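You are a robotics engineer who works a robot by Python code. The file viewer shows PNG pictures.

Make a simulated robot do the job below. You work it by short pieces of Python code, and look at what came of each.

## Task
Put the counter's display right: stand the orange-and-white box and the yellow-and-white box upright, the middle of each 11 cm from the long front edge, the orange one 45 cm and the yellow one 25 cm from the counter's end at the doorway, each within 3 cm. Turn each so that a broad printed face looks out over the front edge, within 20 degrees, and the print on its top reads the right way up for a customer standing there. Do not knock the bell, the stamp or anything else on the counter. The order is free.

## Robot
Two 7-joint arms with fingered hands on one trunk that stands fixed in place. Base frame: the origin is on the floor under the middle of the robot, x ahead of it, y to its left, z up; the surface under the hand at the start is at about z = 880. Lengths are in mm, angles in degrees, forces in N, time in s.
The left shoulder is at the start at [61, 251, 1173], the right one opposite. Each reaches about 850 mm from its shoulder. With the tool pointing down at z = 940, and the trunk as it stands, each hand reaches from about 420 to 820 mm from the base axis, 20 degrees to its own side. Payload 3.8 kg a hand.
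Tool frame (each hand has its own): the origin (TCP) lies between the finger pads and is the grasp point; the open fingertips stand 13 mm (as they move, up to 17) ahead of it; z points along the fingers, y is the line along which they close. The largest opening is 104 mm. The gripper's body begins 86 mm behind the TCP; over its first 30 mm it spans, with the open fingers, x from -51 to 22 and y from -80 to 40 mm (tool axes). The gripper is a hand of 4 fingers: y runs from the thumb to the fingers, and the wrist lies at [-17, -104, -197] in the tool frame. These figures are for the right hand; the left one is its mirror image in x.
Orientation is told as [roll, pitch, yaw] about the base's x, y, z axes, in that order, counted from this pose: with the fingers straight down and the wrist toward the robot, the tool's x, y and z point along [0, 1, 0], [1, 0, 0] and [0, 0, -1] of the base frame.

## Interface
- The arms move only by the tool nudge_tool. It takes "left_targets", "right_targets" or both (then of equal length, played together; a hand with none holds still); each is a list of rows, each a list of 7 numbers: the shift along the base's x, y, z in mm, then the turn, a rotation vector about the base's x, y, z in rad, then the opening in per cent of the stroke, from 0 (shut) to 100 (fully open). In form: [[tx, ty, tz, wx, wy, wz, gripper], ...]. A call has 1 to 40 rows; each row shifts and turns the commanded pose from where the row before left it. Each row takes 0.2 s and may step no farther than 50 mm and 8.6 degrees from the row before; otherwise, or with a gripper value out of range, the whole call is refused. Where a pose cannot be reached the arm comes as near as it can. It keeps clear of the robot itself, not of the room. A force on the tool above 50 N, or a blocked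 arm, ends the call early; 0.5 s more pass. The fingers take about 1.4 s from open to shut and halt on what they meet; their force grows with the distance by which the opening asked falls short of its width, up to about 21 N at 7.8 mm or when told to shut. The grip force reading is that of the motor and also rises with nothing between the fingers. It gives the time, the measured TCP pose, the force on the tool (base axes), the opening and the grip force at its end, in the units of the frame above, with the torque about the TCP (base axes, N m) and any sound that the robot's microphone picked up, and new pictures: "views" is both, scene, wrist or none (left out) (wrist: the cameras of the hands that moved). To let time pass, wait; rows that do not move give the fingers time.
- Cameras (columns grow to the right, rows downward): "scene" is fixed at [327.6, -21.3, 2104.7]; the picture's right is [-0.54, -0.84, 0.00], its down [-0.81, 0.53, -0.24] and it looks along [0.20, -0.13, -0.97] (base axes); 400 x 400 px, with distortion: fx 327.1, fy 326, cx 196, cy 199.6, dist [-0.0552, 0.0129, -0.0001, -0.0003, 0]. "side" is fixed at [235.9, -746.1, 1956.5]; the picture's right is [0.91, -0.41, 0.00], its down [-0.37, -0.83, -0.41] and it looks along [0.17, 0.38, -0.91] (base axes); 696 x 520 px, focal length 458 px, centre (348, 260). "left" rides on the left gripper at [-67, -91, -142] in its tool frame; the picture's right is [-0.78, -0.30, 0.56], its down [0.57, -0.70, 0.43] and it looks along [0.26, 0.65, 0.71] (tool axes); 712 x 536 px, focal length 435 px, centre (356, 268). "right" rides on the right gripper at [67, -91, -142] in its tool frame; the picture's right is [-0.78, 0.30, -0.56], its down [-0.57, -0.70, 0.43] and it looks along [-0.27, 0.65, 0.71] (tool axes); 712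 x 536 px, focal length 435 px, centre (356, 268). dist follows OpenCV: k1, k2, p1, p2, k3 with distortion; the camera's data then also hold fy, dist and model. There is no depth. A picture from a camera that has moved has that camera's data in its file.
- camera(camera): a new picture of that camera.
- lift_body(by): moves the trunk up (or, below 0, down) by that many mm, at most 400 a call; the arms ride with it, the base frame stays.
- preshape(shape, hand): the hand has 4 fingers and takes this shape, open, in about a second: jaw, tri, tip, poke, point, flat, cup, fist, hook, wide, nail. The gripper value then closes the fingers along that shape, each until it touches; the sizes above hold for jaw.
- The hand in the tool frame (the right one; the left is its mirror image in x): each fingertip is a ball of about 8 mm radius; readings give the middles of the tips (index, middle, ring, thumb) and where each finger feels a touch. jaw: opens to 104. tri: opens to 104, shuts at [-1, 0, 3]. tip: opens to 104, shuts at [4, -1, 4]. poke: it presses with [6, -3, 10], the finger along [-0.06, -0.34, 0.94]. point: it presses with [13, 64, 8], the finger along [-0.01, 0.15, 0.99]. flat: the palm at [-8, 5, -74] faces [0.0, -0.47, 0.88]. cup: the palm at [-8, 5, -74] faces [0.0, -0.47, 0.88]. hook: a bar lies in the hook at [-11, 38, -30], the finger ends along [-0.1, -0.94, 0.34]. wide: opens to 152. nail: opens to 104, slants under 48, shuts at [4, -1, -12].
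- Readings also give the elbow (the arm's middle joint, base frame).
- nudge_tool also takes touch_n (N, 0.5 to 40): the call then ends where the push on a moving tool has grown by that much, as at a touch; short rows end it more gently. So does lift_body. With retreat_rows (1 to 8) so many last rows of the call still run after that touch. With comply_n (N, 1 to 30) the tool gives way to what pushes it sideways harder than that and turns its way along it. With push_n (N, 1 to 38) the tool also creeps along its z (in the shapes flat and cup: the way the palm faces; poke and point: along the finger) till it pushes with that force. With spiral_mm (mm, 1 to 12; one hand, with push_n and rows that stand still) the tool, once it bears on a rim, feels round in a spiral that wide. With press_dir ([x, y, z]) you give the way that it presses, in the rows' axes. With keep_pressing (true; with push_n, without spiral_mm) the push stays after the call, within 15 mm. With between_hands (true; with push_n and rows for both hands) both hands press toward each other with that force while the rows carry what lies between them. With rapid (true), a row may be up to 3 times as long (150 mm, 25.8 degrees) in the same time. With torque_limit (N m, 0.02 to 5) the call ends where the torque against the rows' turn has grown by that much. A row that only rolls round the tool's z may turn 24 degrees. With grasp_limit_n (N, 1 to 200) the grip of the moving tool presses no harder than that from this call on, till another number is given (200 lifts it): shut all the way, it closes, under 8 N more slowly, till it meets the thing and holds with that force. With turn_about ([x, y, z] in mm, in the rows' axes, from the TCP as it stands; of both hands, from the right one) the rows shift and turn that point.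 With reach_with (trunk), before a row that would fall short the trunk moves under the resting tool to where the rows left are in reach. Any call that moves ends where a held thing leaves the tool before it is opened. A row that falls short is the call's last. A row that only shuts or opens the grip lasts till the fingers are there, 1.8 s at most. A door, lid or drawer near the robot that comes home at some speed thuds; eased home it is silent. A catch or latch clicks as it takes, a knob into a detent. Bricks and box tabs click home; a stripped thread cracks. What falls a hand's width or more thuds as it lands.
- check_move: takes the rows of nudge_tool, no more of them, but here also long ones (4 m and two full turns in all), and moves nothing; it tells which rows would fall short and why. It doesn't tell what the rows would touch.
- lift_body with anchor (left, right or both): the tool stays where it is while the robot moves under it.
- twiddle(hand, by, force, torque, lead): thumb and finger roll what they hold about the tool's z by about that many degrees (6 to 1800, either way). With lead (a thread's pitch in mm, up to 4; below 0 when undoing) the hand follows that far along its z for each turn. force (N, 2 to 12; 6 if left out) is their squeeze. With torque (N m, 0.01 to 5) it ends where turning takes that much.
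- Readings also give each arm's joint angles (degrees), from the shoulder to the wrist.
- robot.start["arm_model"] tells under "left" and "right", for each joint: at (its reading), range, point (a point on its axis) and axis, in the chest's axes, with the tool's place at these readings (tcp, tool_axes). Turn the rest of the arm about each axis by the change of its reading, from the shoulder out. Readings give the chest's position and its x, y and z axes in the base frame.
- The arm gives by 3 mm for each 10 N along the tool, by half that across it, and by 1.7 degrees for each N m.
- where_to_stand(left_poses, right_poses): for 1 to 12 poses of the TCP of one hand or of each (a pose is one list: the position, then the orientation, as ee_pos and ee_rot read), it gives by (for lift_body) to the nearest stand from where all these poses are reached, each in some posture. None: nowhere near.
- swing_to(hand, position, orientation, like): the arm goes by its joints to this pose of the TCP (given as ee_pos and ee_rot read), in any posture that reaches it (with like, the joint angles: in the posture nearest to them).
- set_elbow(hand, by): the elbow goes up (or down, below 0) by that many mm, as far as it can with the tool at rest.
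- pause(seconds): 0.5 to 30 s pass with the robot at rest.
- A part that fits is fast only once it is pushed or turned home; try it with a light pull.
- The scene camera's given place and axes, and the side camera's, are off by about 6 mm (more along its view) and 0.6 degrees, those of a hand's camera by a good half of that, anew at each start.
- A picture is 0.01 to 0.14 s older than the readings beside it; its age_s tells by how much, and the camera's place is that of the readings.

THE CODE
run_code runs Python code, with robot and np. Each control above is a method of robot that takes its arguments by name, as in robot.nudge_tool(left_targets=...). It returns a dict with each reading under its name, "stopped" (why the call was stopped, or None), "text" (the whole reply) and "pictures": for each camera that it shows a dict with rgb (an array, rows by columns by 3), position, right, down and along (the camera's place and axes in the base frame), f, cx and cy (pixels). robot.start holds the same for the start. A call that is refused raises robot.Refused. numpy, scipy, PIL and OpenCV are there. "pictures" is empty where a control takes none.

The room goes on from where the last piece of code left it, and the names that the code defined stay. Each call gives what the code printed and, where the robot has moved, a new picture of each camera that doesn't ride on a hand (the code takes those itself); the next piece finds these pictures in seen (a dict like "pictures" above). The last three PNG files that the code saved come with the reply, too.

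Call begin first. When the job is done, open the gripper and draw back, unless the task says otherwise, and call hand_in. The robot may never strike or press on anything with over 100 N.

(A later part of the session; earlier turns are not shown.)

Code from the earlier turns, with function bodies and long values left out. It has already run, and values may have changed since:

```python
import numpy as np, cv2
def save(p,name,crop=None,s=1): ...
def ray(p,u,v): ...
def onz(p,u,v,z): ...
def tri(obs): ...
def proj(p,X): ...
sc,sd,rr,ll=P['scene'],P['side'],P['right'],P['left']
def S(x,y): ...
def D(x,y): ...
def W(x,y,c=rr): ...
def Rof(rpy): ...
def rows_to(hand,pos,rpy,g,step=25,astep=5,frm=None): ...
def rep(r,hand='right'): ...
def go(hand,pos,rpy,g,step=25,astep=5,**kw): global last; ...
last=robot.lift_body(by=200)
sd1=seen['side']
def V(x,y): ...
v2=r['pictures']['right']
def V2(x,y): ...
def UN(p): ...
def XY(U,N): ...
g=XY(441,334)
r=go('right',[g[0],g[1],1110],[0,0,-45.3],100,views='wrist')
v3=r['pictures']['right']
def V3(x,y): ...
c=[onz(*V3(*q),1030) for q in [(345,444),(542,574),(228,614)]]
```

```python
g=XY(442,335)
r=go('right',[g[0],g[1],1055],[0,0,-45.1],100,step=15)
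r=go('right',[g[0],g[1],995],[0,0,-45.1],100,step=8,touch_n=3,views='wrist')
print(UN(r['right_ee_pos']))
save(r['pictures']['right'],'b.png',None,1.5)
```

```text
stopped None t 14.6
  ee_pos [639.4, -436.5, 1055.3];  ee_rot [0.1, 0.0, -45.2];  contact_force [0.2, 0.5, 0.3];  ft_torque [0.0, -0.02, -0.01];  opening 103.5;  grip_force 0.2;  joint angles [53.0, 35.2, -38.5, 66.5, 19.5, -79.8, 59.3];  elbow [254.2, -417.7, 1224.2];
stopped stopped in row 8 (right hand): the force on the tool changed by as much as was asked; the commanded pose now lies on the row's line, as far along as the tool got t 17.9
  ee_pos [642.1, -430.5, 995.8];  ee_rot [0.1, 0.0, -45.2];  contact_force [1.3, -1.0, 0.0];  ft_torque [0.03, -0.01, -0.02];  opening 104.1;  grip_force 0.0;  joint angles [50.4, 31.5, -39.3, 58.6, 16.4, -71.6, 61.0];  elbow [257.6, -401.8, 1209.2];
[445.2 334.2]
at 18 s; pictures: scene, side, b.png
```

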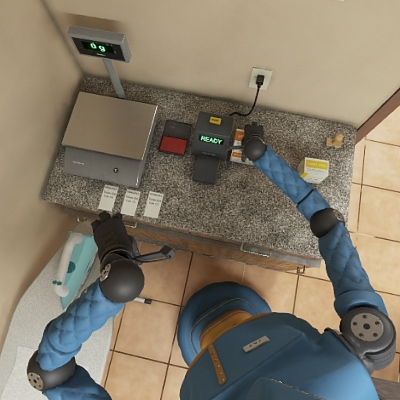

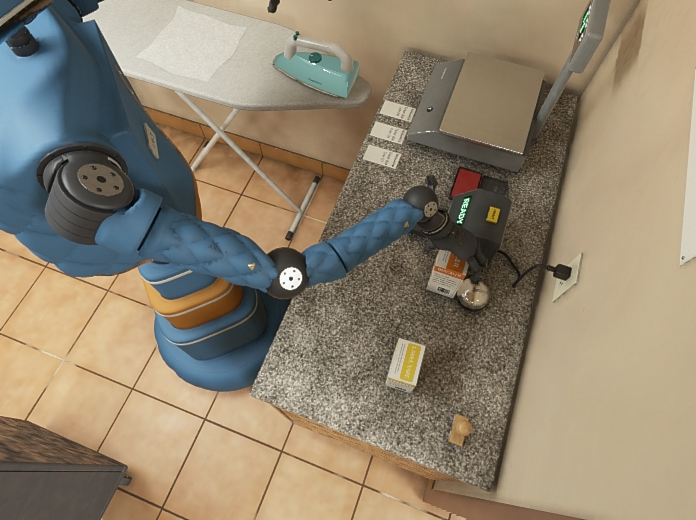

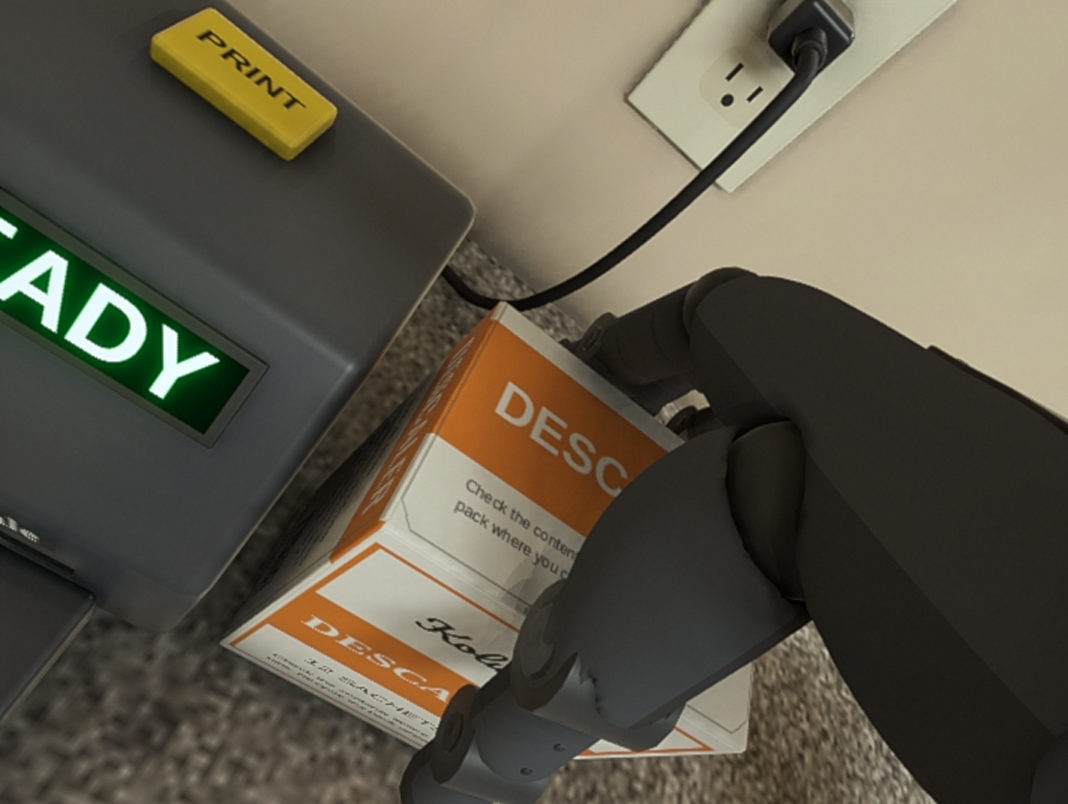

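```python
print(r['text'])
v4=r['pictures']['right']
def V4(x,y): return W(x,y,v4)
print([UN(onz(*V4(*q),1029)) for q in [(503,301),(383,520),(745,752)]], UN(onz(*V4(220,643),882)))
save(seen['side'],'a.png',(390,170,540,330),6)
```

```text
time: 17.9
left_ee_pos: [498.1, 73.3, 1351.4]
left_ee_rot: [-0.2, 0.3, 0.0]
left_contact_force: [-0.2, 0.5, 0.0]
left_ft_torque: [-0.01, 0.0, 0.0]
left_opening: 103.7
left_grip_force: 0.1
left_shape: jaw
left_fingertips: [[-12.4, 59.1, 3.2], [10.6, 60.0, 3.6], [34.6, 59.7, -0.2], [0.5, -60.3, 1.0]]
left_joint angles: [89.7, 19.4, -55.7, 102.7, 56.5, -113.3, 65.2]
left_elbow: [341.3, 334.5, 1384.6]
right_ee_pos: [642.1, -430.5, 995.8]
right_ee_rot: [0.1, 0.0, -45.2]
right_contact_force: [1.3, -1.0, 0.0]
right_ft_torque: [0.03, -0.01, -0.02]
right_opening: 104.1
right_grip_force: 0.0
right_shape: jaw
right_fingertips: [[12.1, 59.3, 2.1], [-11.2, 60.4, 3.6], [-35.6, 60.0, -0.3], [0.4, -59.8, 0.5]]
right_touch: [[12.4, 36.7, -35.1], -, -, -]
right_joint angles: [50.4, 31.5, -39.3, 58.6, 16.4, -71.6, 61.0]
right_elbow: [257.6, -401.8, 1209.2]
right joints allow a turn about the tool's z of: [40.0, -70.0]
trunk travel left (down, up): [-525.0, 231.0]
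chest position: [10.5, -1.2, 1375.1]
chest axes: [[0.9998, 0.0, -0.0205], [0.0, 1.0, 0.0008], [0.0205, -0.0008, 0.9998]]
stopped in row 8 (right hand): the force on the tool changed by as much as was asked; the commanded pose now lies on the row's line, as far along as the tool got
[array([488.4, 367.1]), array([488.6, 299.9]), array([391.6, 298.6])] [488.  300.9]
at 18 s; pictures: a.png
```

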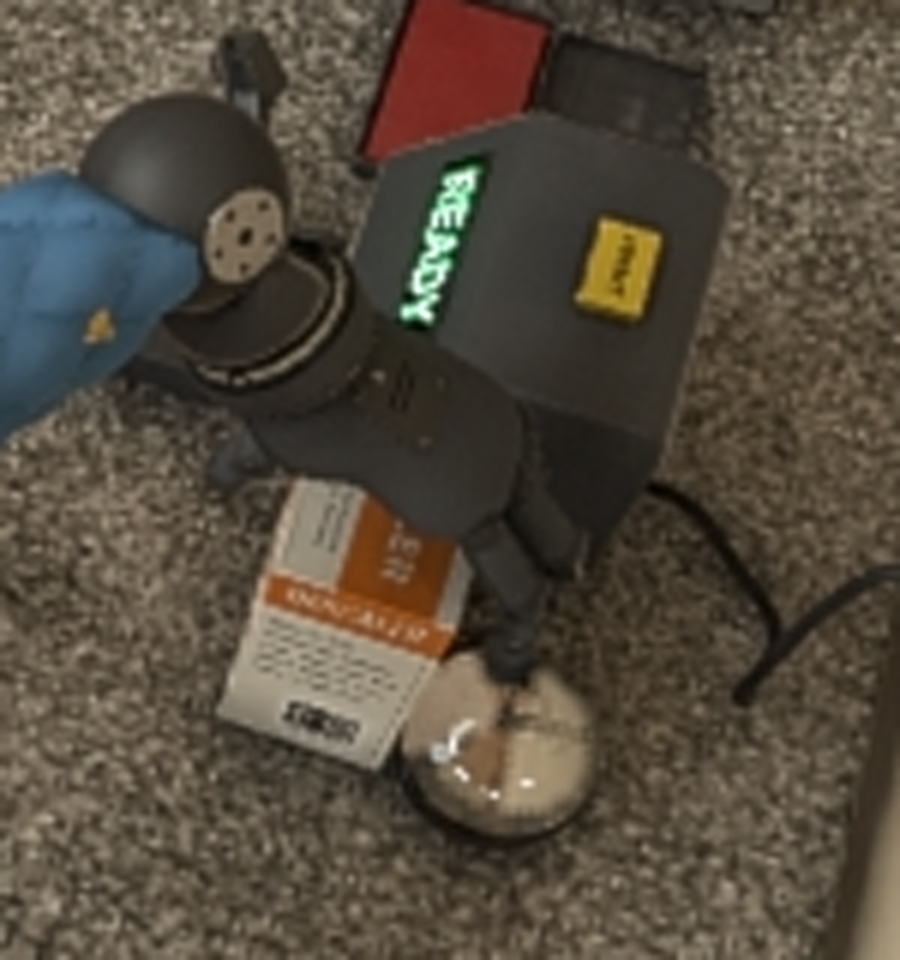

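```python
g=XY(442,335)
r=go('right',[g[0],g[1],1012],[0,0,-45.1],100,step=8)
r=robot.nudge_tool(right_targets=[[0,0,0,0,0,0,g_] for g_ in (94,88,82,76,76)],grasp_limit_n=10,views='wrist'); last=r; rep(r); print(r.get('right_touch'),r['right_fingertips'],UN(r['right_ee_pos']))
save(r['pictures']['right'],'b.png',None,1.5)
```

```text
stopped None t 18.9
  ee_pos [641.9, -436.2, 1011.5];  ee_rot [-0.5, -0.1, -45.2];  contact_force [-0.7, 0.2, -0.2];  ft_torque [0.04, -0.02, -0.01];  opening 102.8;  grip_force 0.1;  joint angles [50.9, 32.6, -38.9, 60.6, 16.9, -74.0, 60.0];  elbow [258.5, -411.5, 1209.7];
stopped None t 21.0
  ee_pos [641.7, -436.0, 1011.8];  ee_rot [-0.5, -0.1, -45.2];  contact_force [-0.2, -0.4, 0.1];  ft_torque [0.01, -0.01, 0.02];  opening 76.5;  grip_force 0.1;  joint angles [50.9, 32.6, -38.9, 60.8, 16.9, -74.0, 60.0];  elbow [258.5, -411.5, 1209.7];
None [[11.5, 47.4, 4.4], [-11.4, 46.9, 3.9], [-34.4, 48.3, -0.2], [-1.0, -48.4, 2.1]] [441.  337.8]
at 21 s; pictures: scene, side, b.png
```

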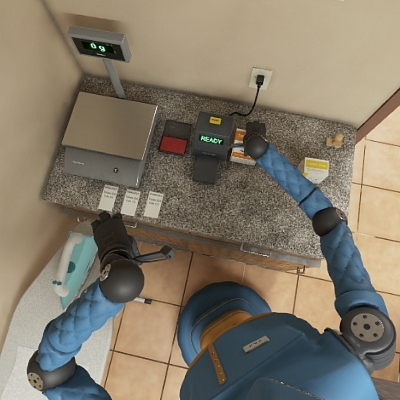

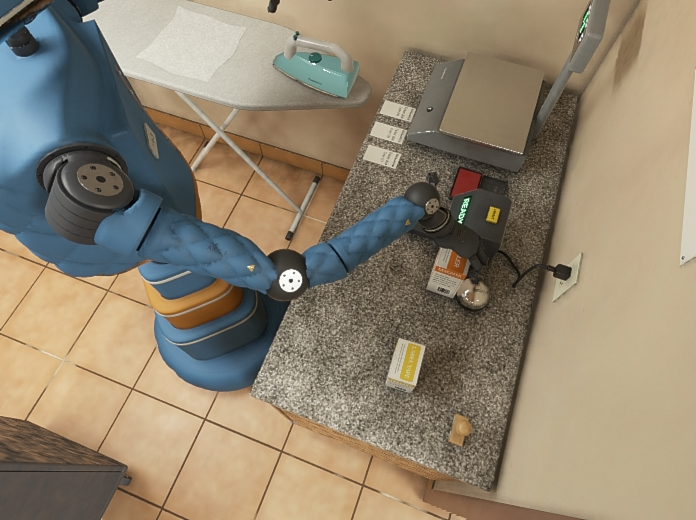

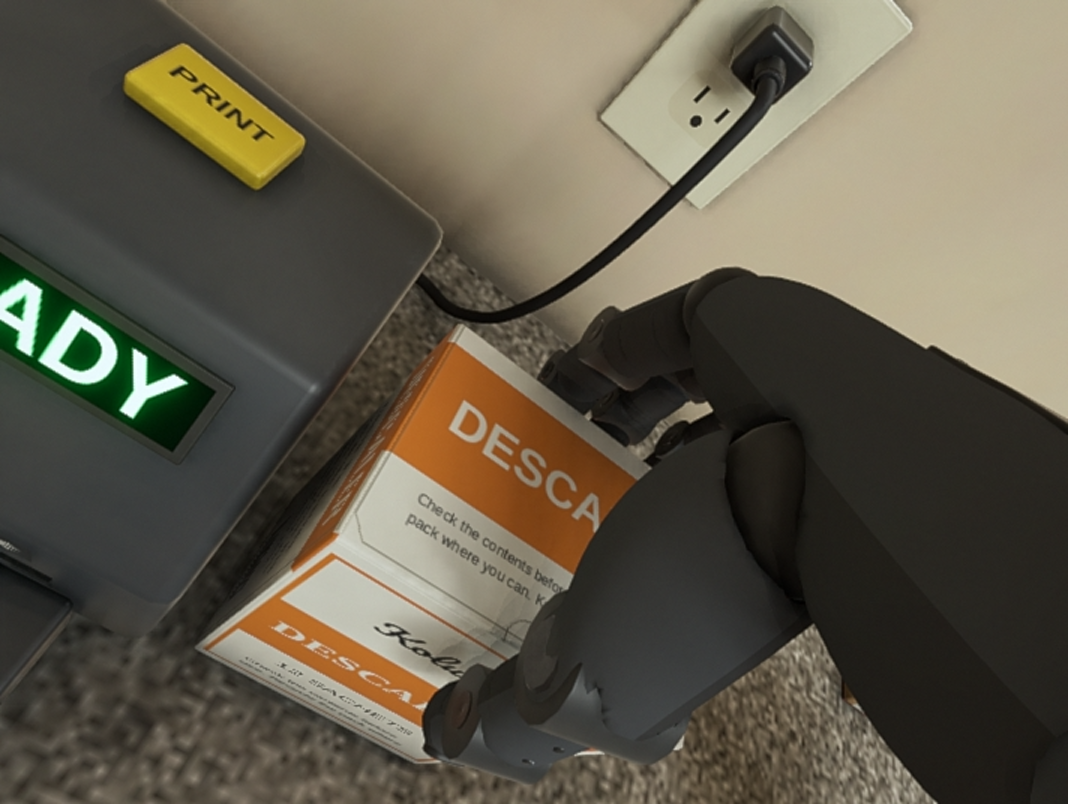

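```python
def mv(dU,dN,dz,g,n=1,w=(0,0,0)):
    return [[float((dU+dN)/2**.5/n),float((dU-dN)/2**.5/n),float(dz/n),*[float(x/n) for x in w],g] for _ in range(n)]
def run(rows,**kw):
    global last
    r=robot.nudge_tool(right_targets=rows,**kw); last=r; rep(r); print('  touch',r.get('right_touch'),'UN',UN(r['right_ee_pos']), [l for l in r['text'].split('\n') if 'sound' in l or 'mean' in l or 'hear' in l])
    return r
r=run(mv(0,-2.5,0,76)+[[0,0,0,0,0,0,g_] for g_ in (72,68,64,60,50,0,0)],grasp_limit_n=10,views='wrist')
print(r['right_fingertips'])
save(r['pictures']['right'],'b.png',None,1.5)
```

```text
stopped None t 22.8
  ee_pos [640.7, -433.9, 1012.2];  ee_rot [-0.5, -0.1, -45.2];  contact_force [1.8, -0.2, 1.3];  ft_torque [-0.01, -0.04, 0.0];  opening 65.6;  grip_force 10.2;  joint angles [50.5, 32.8, -38.8, 61.7, 16.8, -74.5, 60.4];  elbow [253.3, -409.3, 1210.5];
  touch [[11.2, 36.0, 3.8], [-10.5, 35.7, 4.0], [-33.6, 36.5, 0.1], [-0.9, -32.7, 2.6]] UN [441.8 335.6] ['left_mean force: [-0.07, 0.02, 0.07]', 'right_mean force: [0.72, -0.87, 0.09]']
[[11.5, 42.0, 4.1], [-11.5, 42.1, 4.4], [-33.0, 42.1, 0.4], [0.4, -40.0, 3.2]]
at 23 s; pictures: scene, side, b.png
```

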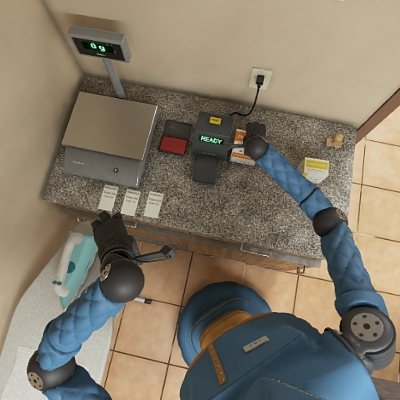

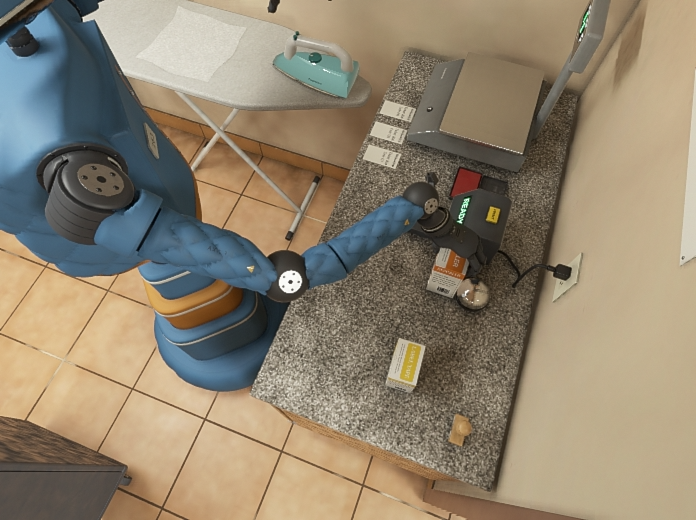

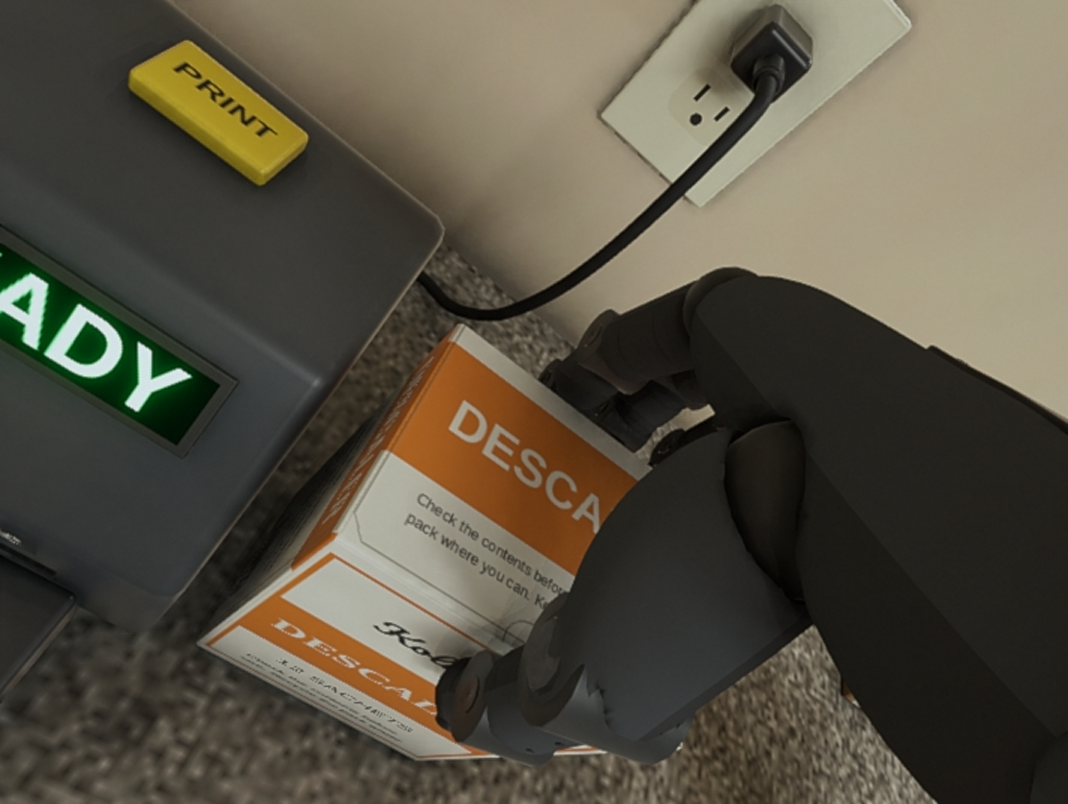

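```python
r=run(mv(0,-1,6,0,2)+mv(-3,-12,14,0,3)+mv(0,0,0,0,3),views='wrist')
save(r['pictures']['right'],'b.png',None,1.5)
```

```text
stopped None t 24.5
  ee_pos [627.6, -426.2, 1031.7];  ee_rot [-0.5, 0.0, -45.2];  contact_force [-1.4, -0.3, -3.9];  ft_torque [-0.01, -0.01, 0.0];  opening 66.2;  grip_force 10.3;  joint angles [49.2, 35.0, -37.9, 69.5, 17.5, -80.0, 61.4];  elbow [247.4, -422.5, 1208.4];
  touch [[10.8, 36.0, 4.4], [-11.5, 36.1, 3.6], [-32.4, 36.3, -0.1], [-0.1, -34.1, 3.6]] UN [438.  320.9] ['left_mean force: [-0.16, 0.14, 0.15]', 'right_mean force: [0.3, 0.05, -4.68]']
at 25 s; pictures: scene, side, b.png
```

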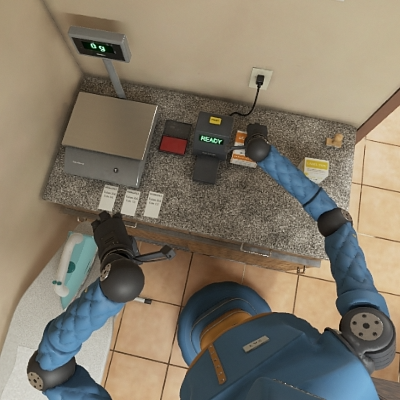

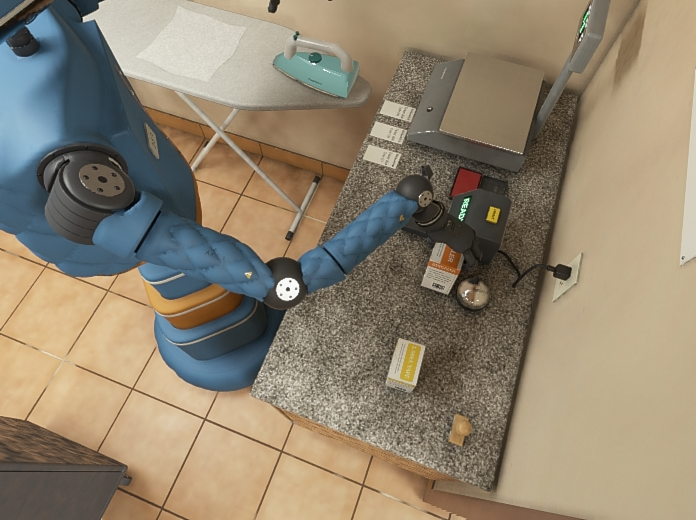

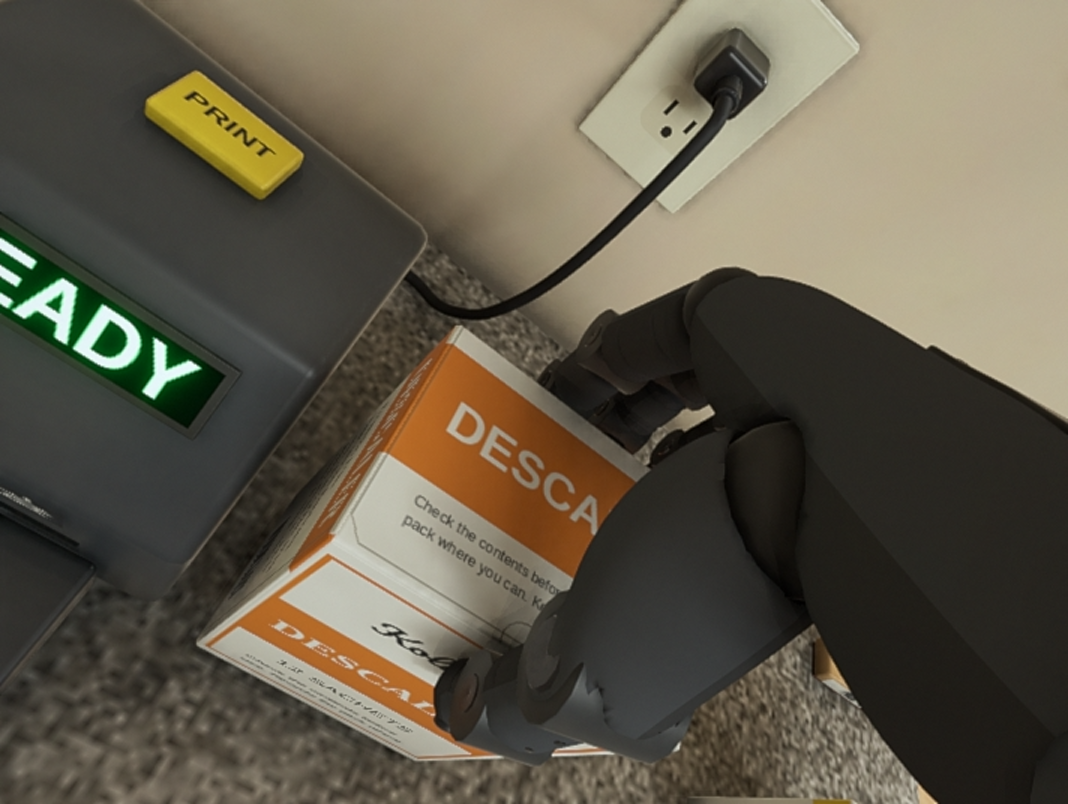

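```python
r=run(mv(0,0,0,0,2)+mv(0,-10,4,0,2)+mv(0,-105,6,0,7)+mv(12,-84,0,0,6)+mv(3,-12,0,0,2)+mv(0,0,0,0,2),grasp_limit_n=13,views='wrist')
v5=r['pictures']['right']
save(v5,'b.png',None,1.5)
```

```text
stopped stopped in row 16 (right hand): the held thing left the tool; the commanded pose is now the measured one t 28.0
  ee_pos [523.5, -313.8, 1046.2];  ee_rot [-0.5, -0.1, -45.2];  contact_force [-0.7, -0.6, 0.1];  ft_torque [-0.01, 0.04, 0.02];  opening 34.4;  grip_force 0.2;  joint angles [37.4, 36.3, -39.4, 104.2, 13.3, -103.2, 76.7];  elbow [206.2, -424.5, 1171.1];
  touch None UN [443.9 167.8] []
at 28 s; pictures: scene, side, b.png
```

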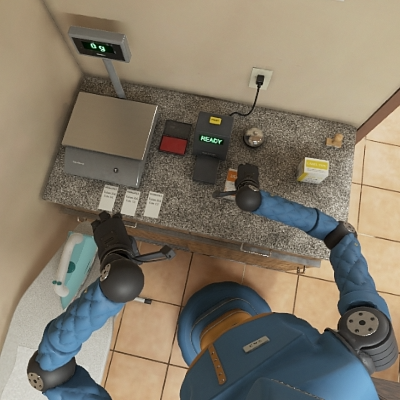

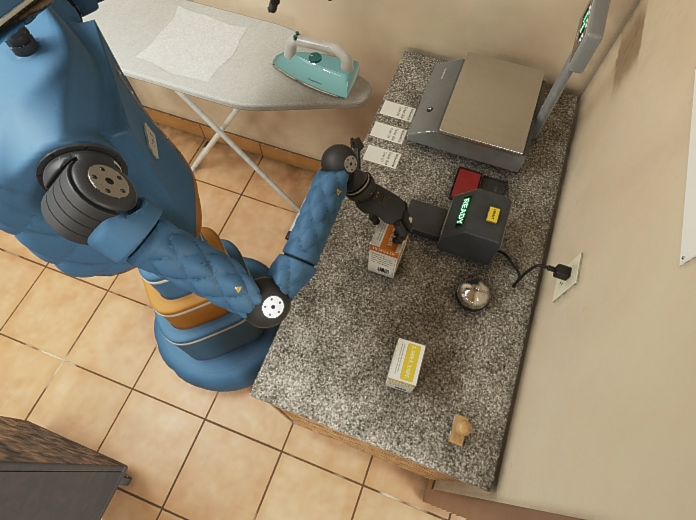

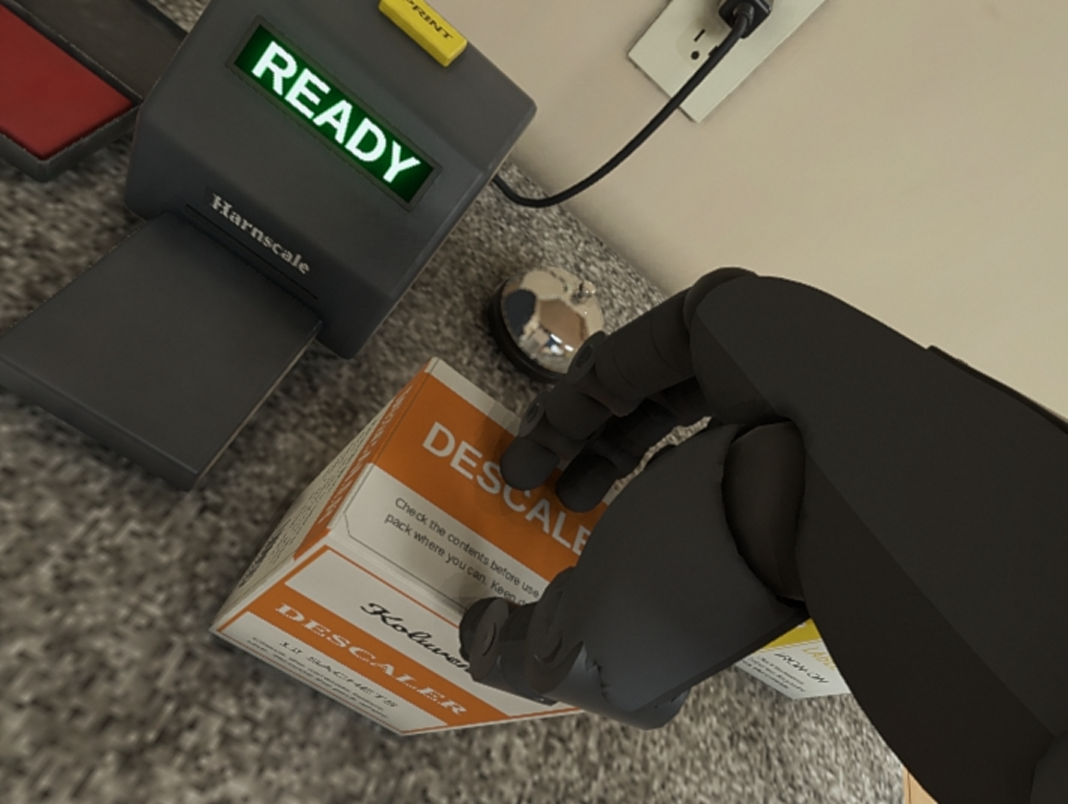

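```python
print(r['text'])
def V5(x,y): return W(x,y,v5)
print([UN(onz(*V5(*q),1029)) for q in [(435,357),(326,531)]], [UN(onz(*V5(*q),882)) for q in [(210,629),(400,736)]])
r=run(mv(0,0,10,35,1)+mv(0,0,20,100,2)+mv(0,0,0,100,3),views='wrist')
v6=r['pictures']['right']
save(v6,'b.png',None,1.5)
```

```text
time: 28.0
left_ee_pos: [498.3, 73.3, 1351.2]
left_ee_rot: [-0.2, 0.3, 0.0]
left_contact_force: [-0.1, -0.1, -0.2]
left_ft_torque: [0.0, 0.0, 0.01]
left_opening: 103.7
left_grip_force: 0.1
left_shape: jaw
left_fingertips: [[-12.4, 59.1, 3.2], [10.6, 60.0, 3.6], [34.6, 59.7, -0.2], [0.5, -60.3, 1.0]]
left_joint angles: [89.7, 19.3, -55.7, 102.6, 56.4, -113.2, 65.2]
left_elbow: [338.8, 334.2, 1386.8]
right_ee_pos: [523.5, -313.8, 1046.2]
right_ee_rot: [-0.5, -0.1, -45.2]
right_contact_force: [-0.7, -0.6, 0.1]
right_ft_torque: [-0.01, 0.04, 0.02]
right_opening: 34.4
right_grip_force: 0.2
right_shape: jaw
right_fingertips: [[8.6, 24.7, 4.0], [-11.3, 28.7, 4.3], [-31.7, 32.3, -0.1], [0.4, -22.1, 3.7]]
right_joint angles: [37.4, 36.3, -39.4, 104.2, 13.3, -103.2, 76.7]
right_elbow: [206.2, -424.5, 1171.1]
right joints allow a turn about the tool's z of: [20.0, -230.0]
trunk travel left (down, up): [-525.0, 231.0]
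chest position: [10.1, -1.1, 1374.9]
chest axes: [[0.9998, 0.0, -0.0203], [0.0, 1.0, 0.0008], [0.0203, -0.0008, 0.9998]]
stopped in row 16 (right hand): the held thing left the tool; the commanded pose is now the measured one
[array([487.4, 210.4]), array([488.5, 143. ])] [array([487.6, 144.2]), array([391.5, 141.7])]
stopped None t 30.7
  ee_pos [522.3, -312.1, 1077.4];  ee_rot [-0.5, -0.1, -45.2];  contact_force [0.2, -0.4, 0.1];  ft_torque [-0.04, -0.04, 0.01];  opening 97.8;  grip_force 0.1;  joint angles [39.8, 36.4, -37.9, 106.5, 14.9, -107.5, 75.2];  elbow [216.1, -425.6, 1179.4];
  touch None UN [444.2 165.7] ['left_mean force: [0.21, -0.28, 0.04]', 'right_mean force: [0.28, 0.07, 0.18]']
at 31 s; pictures: scene, side, b.png
```

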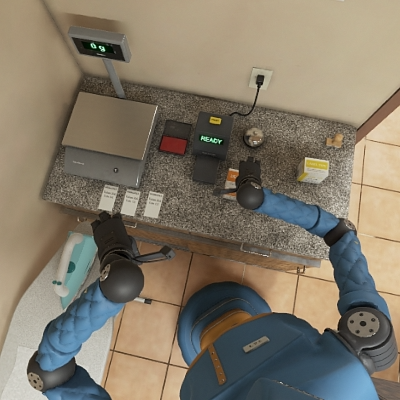

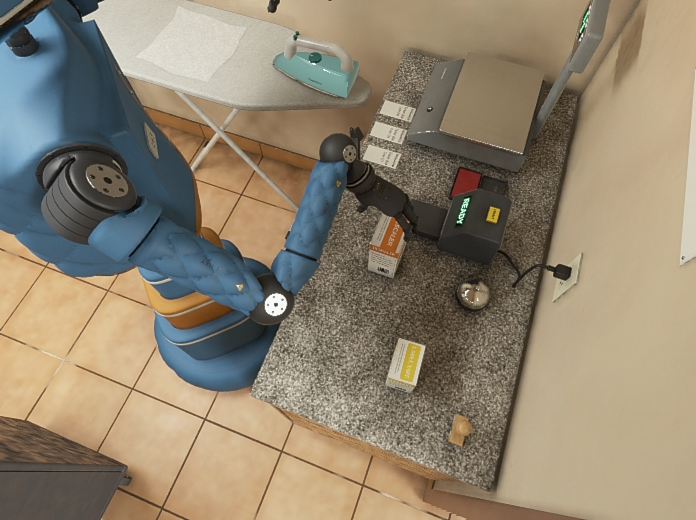

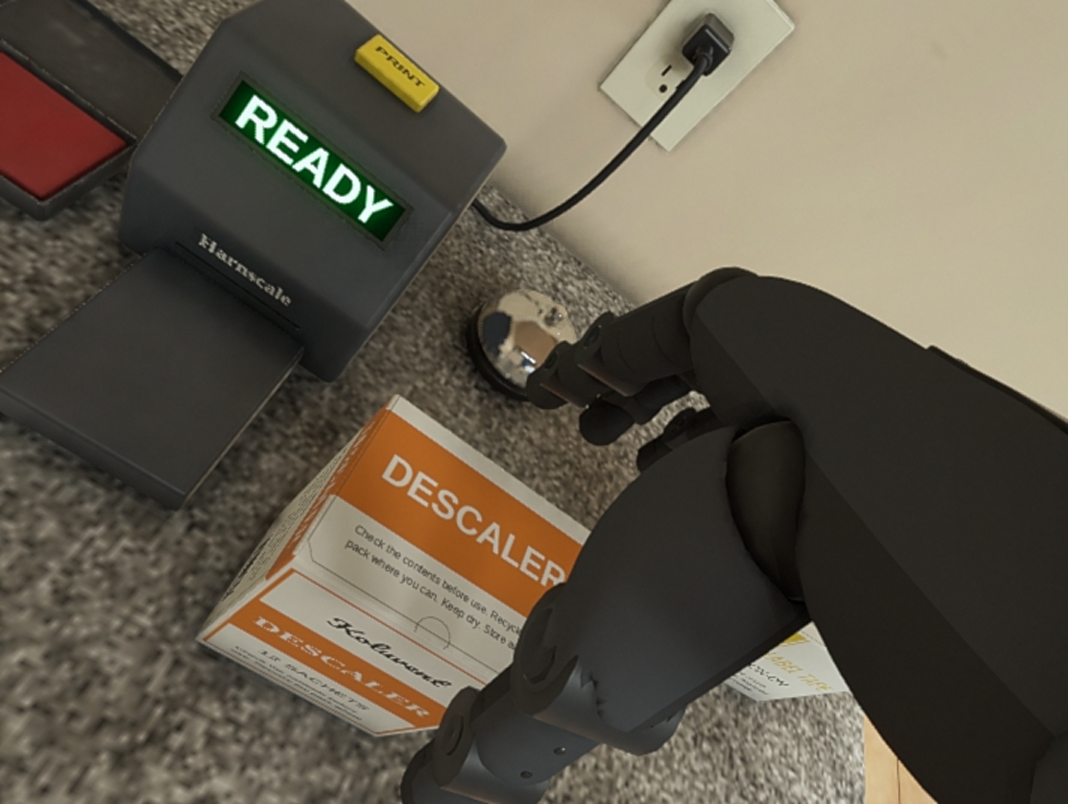

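```python
def V6(x,y): return W(x,y,v6)
print([UN(onz(*V6(*q),1029)) for q in [(398,394),(292,560)]], [UN(onz(*V6(*q),882)) for q in [(197,639),(376,736)]])
g=XY(441,178)
r=go('right',[g[0],g[1],1050],[0,0,-44],100,step=10)
r=go('right',[g[0],g[1],1003],[0,0,-44],100,step=8,touch_n=3,views='wrist')
print(UN(r['right_ee_pos']),r.get('right_touch'))
save(r['pictures']['right'],'b.png',None,1.5)
```

```text
[array([487.5, 211.8]), array([488.3, 142.9])] [array([487.5, 144.6]), array([391.1, 143.2])]
stopped None t 33.8
  ee_pos [527.2, -323.7, 1049.1];  ee_rot [-0.1, -0.1, -44.1];  contact_force [-0.7, -0.4, 0.3];  ft_torque [-0.02, -0.01, 0.0];  opening 97.1;  grip_force 0.0;  joint angles [37.0, 37.4, -37.8, 103.9, 14.1, -101.2, 74.8];  elbow [201.8, -432.9, 1173.8];
stopped None t 36.1
  ee_pos [530.5, -322.7, 1003.6];  ee_rot [-0.1, -0.2, -44.1];  contact_force [-0.3, -0.5, 0.2];  ft_torque [0.01, -0.02, -0.03];  opening 97.1;  grip_force 0.0;  joint angles [34.3, 36.6, -40.3, 99.0, 11.6, -94.6, 77.0];  elbow [195.3, -425.9, 1159.9];
[442.5 179. ] None
at 36 s; pictures: scene, side, b.png
```

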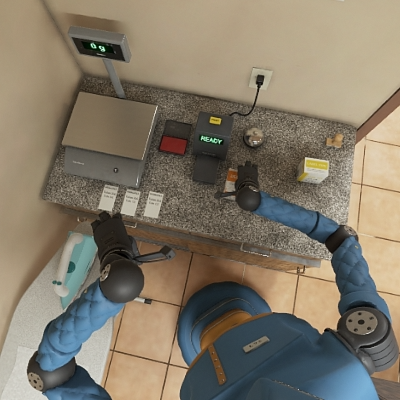

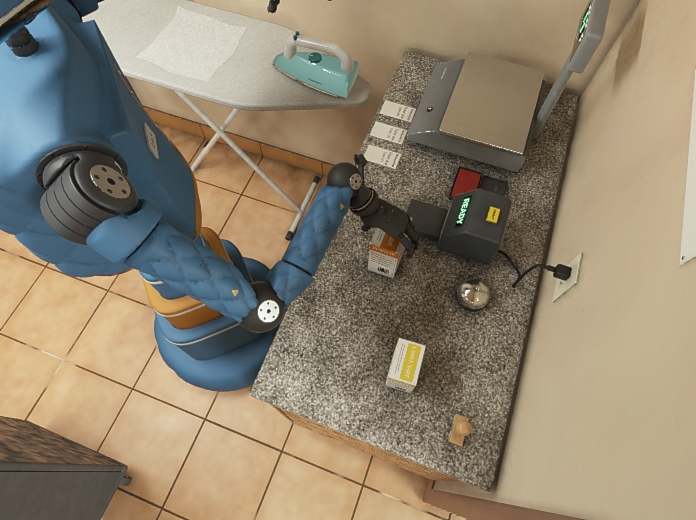

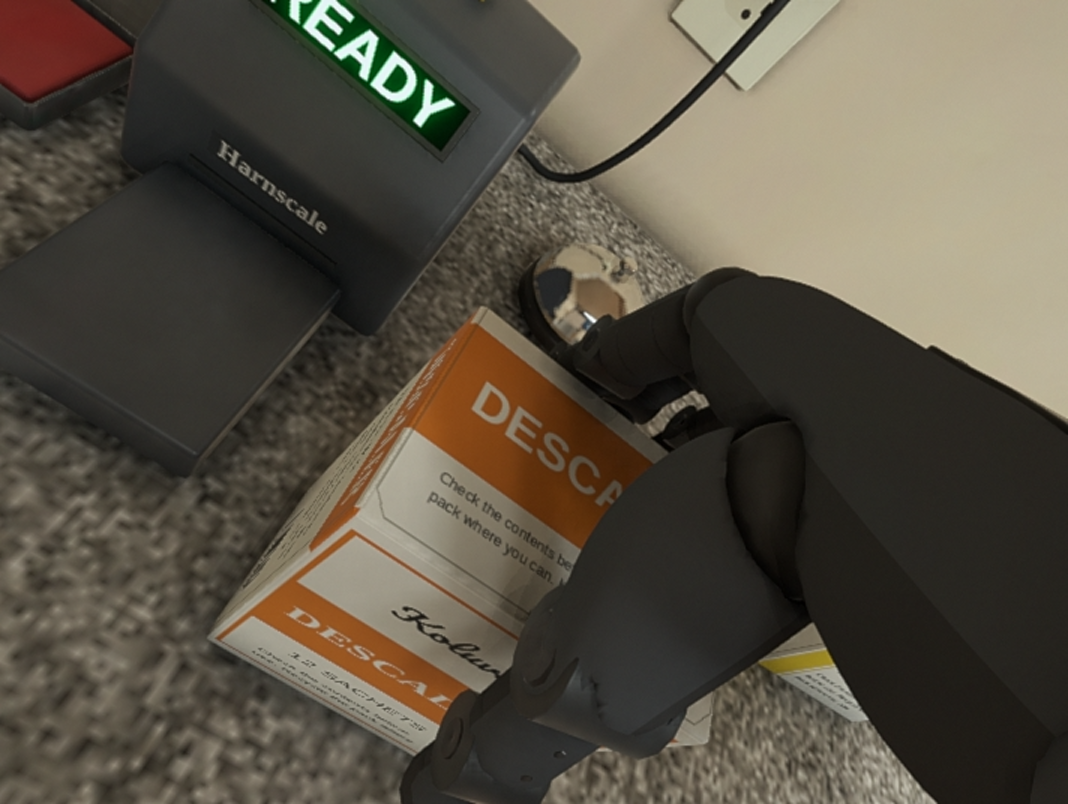

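```python
r=run(mv(0,-1.5,0,90)+[[0,0,0,0,0,0,g_] for g_ in (84,78,72,68,64,60,50,0,0)],grasp_limit_n=15,views='wrist')
print(r['right_fingertips']); a0=r['pictures']['right']
r=run(mv(0,0,6,0,3)+mv(0,0,0,0,3),views='wrist'); a1=r['pictures']['right']; print(r['right_fingertips'])
r=run(mv(0,0,0,0,8),views='wrist'); a2=r['pictures']['right']; print(r['right_fingertips'])
save(np.hstack([a['rgb'][170:536,120:520] for a in (a0,a1,a2)]),'b.png',None,1.3)
```

```text
stopped None t 41.4
  ee_pos [529.7, -323.6, 1002.9];  ee_rot [-0.1, -0.1, -44.1];  contact_force [-0.4, -0.3, -0.1];  ft_torque [0.04, 0.03, 0.03];  opening 64.5;  grip_force 15.5;  joint angles [34.1, 36.6, -40.3, 99.4, 11.5, -94.8, 77.1];  elbow [190.4, -428.5, 1160.9];
  touch [[11.4, 39.5, 3.9], [-11.1, 39.1, 3.9], [-32.5, 38.1, -0.2], [0.5, -31.1, 3.5]] UN [441.3 179.1] ['left_mean force: [0.04, -0.13, 0.05]', 'right_mean force: [0.3, -0.03, -0.09]']
[[10.3, 43.8, 4.1], [-10.8, 45.1, 3.2], [-34.0, 44.2, -0.5], [-0.2, -36.4, 4.2]]
stopped None t 43.7
  ee_pos [527.9, -322.1, 1009.4];  ee_rot [-0.1, -0.1, -44.1];  contact_force [-1.1, 0.6, -3.9];  ft_torque [0.03, -0.01, 0.01];  opening 63.5;  grip_force 15.3;  joint angles [34.4, 36.7, -40.0, 100.1, 11.8, -95.7, 76.8];  elbow [195.9, -428.0, 1164.8];
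  touch [[11.2, 38.7, 4.5], [-11.7, 38.5, 2.5], [-32.5, 37.4, 0.0], [0.0, -29.6, 3.5]] UN [441.1 176.8] ['left_mean force: [-0.07, -0.03, -0.23]', 'right_mean force: [0.02, -0.14, -4.4]']
[[10.3, 43.8, 4.1], [-10.8, 45.1, 3.2], [-34.0, 44.2, -0.5], [-0.2, -36.4, 4.2]]
stopped None t 45.8
  ee_pos [527.8, -322.0, 1009.5];  ee_rot [-0.1, -0.1, -44.1];  contact_force [0.2, 0.5, -4.3];  ft_torque [-0.01, 0.03, 0.0];  opening 62.9;  grip_force 14.9;  joint angles [34.4, 36.7, -40.0, 100.1, 11.8, -95.7, 76.8];  elbow [195.9, -428.0, 1164.8];
  touch [[11.0, 39.2, 3.8], [-11.1, 38.5, 2.5], [-33.7, 37.8, 0.0], [0.1, -29.7, 3.0]] UN [441.1 176.6] ['left_mean force: [0.16, 0.04, -0.06]', 'right_mean force: [-0.18, 0.19, -4.37]']
[[11.0, 44.7, 3.8], [-10.8, 45.1, 3.2], [-34.0, 44.2, -0.5], [-0.2, -36.4, 4.2]]
at 46 s; pictures: scene, side, b.png
```

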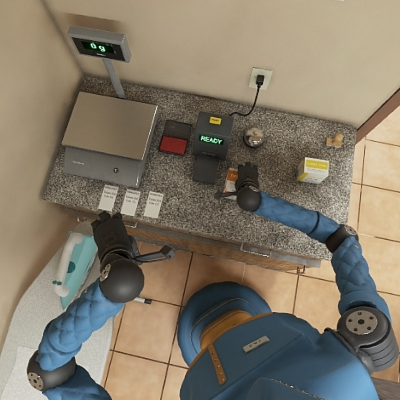

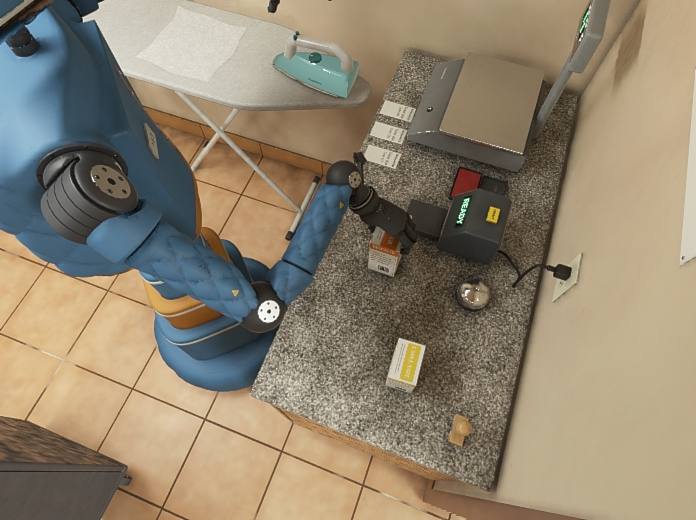

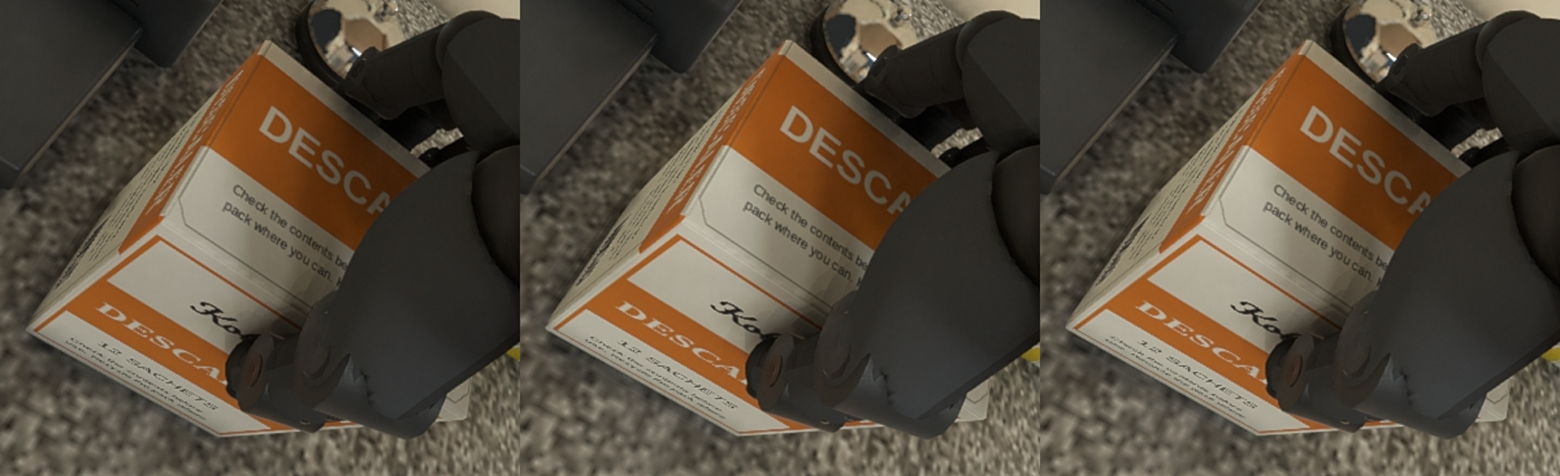

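```python
r=run(mv(.5,-3,0,0,1)+mv(9.5,-64.6,0,0,12,w=(0,0,np.radians(-1)))+mv(.5,-3,0,0,1)+mv(0,0,0,0,2),views='wrist'); a3=r['pictures']['right']
save(a3,'b.png',None,1.5)
if r['stopped'] is None:
    r=run(mv(0,0,-10,0,8),touch_n=4,views='wrist')
    r=robot.pause(seconds=0.6); last=r; rep(r)
```

```text
stopped None t 49.5
  ee_pos [488.2, -266.1, 1007.8];  ee_rot [0.0, -0.1, -44.6];  contact_force [0.5, -0.2, -3.7];  ft_torque [0.01, 0.03, 0.02];  opening 63.1;  grip_force 14.4;  joint angles [31.4, 32.5, -42.9, 108.7, 6.8, -104.9, 82.2];  elbow [188.3, -405.0, 1140.2];
  touch [[11.5, 39.0, 4.2], [-11.1, 38.8, 3.2], [-32.7, 38.6, -0.8], [0.1, -29.9, 3.1]] UN [452.6 109.1] ['left_mean force: [-0.21, -0.18, -0.02]', 'right_mean force: [0.06, 0.12, -4.28]']
stopped stopped in row 8 (right hand): the force on the tool changed by as much as was asked; the commanded pose now lies on the row's line, as far along as the tool got t 51.9
  ee_pos [486.9, -264.3, 1000.9];  ee_rot [-0.1, -0.1, -44.7];  contact_force [0.2, 0.4, -2.8];  ft_torque [0.02, -0.01, -0.03];  opening 64.1;  grip_force 15.3;  joint angles [31.3, 32.6, -43.8, 107.9, 6.8, -103.8, 83.0];  elbow [185.4, -404.3, 1143.2];
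  touch [[11.5, 38.4, 4.0], [-10.9, 38.8, 2.7], [-33.9, 38.6, 0.0], [0.6, -29.1, 3.5]] UN [453.  106.9] []
stopped None t 52.5
  ee_pos [486.8, -264.1, 1001.3];  ee_rot [0.0, 0.0, -44.7];  contact_force [0.1, -0.2, -3.5];  ft_torque [0.09, 0.05, -0.01];  opening 66.4;  grip_force 14.9;  joint angles [31.3, 32.6, -43.8, 107.9, 6.9, -103.8, 83.0];  elbow [185.4, -404.3, 1143.2];
at 52 s; pictures: scene, side, b.png
```

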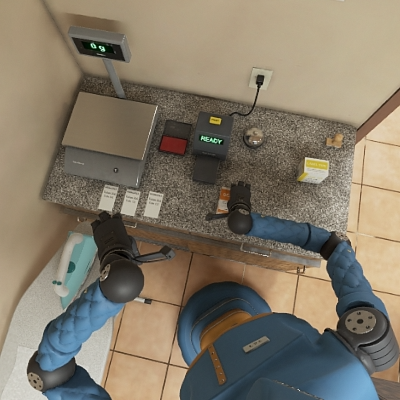

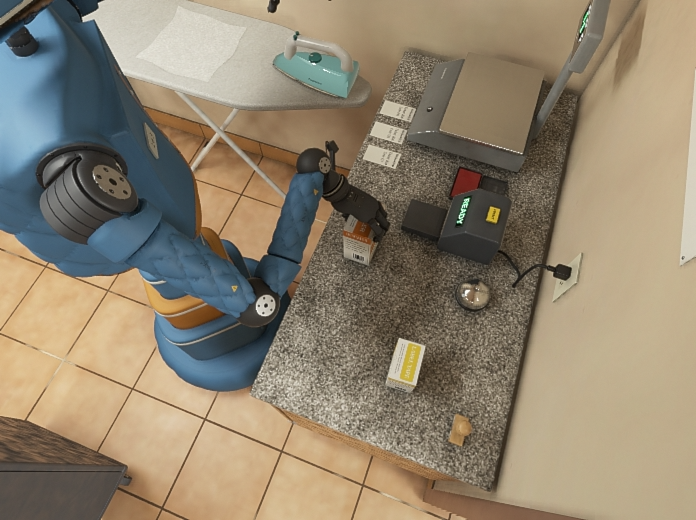

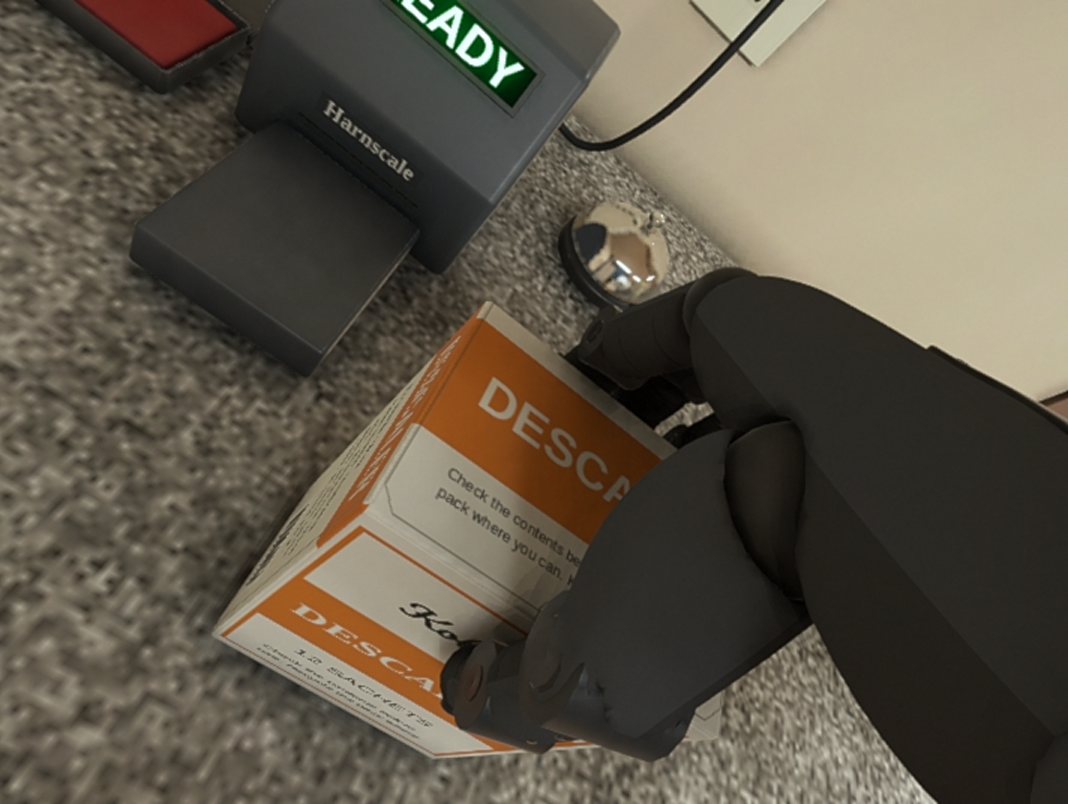

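```python
r=run(mv(0,0,-1.5,0,2)+mv(0,0,0,0,2))
r=run([[0,0,0,0,0,0,g_] for g_ in (62,66,70,76,84,92,100,100)],views='wrist')
save(r['pictures']['right'],'a.png',None,1.5)
```

```text
stopped None t 53.8
  ee_pos [486.8, -264.0, 1000.8];  ee_rot [-0.1, 0.0, -44.7];  contact_force [-1.2, -0.2, 0.2];  ft_torque [0.06, 0.07, -0.08];  opening 65.9;  grip_force 15.2;  joint angles [31.3, 32.5, -43.8, 107.8, 6.8, -103.8, 83.0];  elbow [186.1, -409.0, 1143.5];
  touch [[11.3, 39.7, 4.1], [-11.1, 38.8, 2.6], [-32.5, 39.0, -0.4], [0.4, -30.4, 2.9]] UN [453.1 106.6] ['left_mean force: [-0.07, -0.18, -0.2]', 'right_mean force: [0.24, -0.35, 0.35]']
stopped None t 59.1
  ee_pos [486.7, -264.6, 1001.9];  ee_rot [0.0, -0.1, -44.7];  contact_force [1.0, -0.8, 1.0];  ft_torque [0.02, 0.0, 0.03];  opening 102.8;  grip_force 0.0;  joint angles [31.3, 32.5, -43.8, 107.8, 6.7, -103.7, 83.0];  elbow [186.1, -409.0, 1143.5];
  touch [[11.6, 37.7, -29.7], None, None, None] UN [452.6 107. ] ['left_mean force: [0.05, -0.01, -0.07]', 'right_mean force: [0.46, -0.44, 0.16]']
at 59 s; pictures: scene, side, a.png
```

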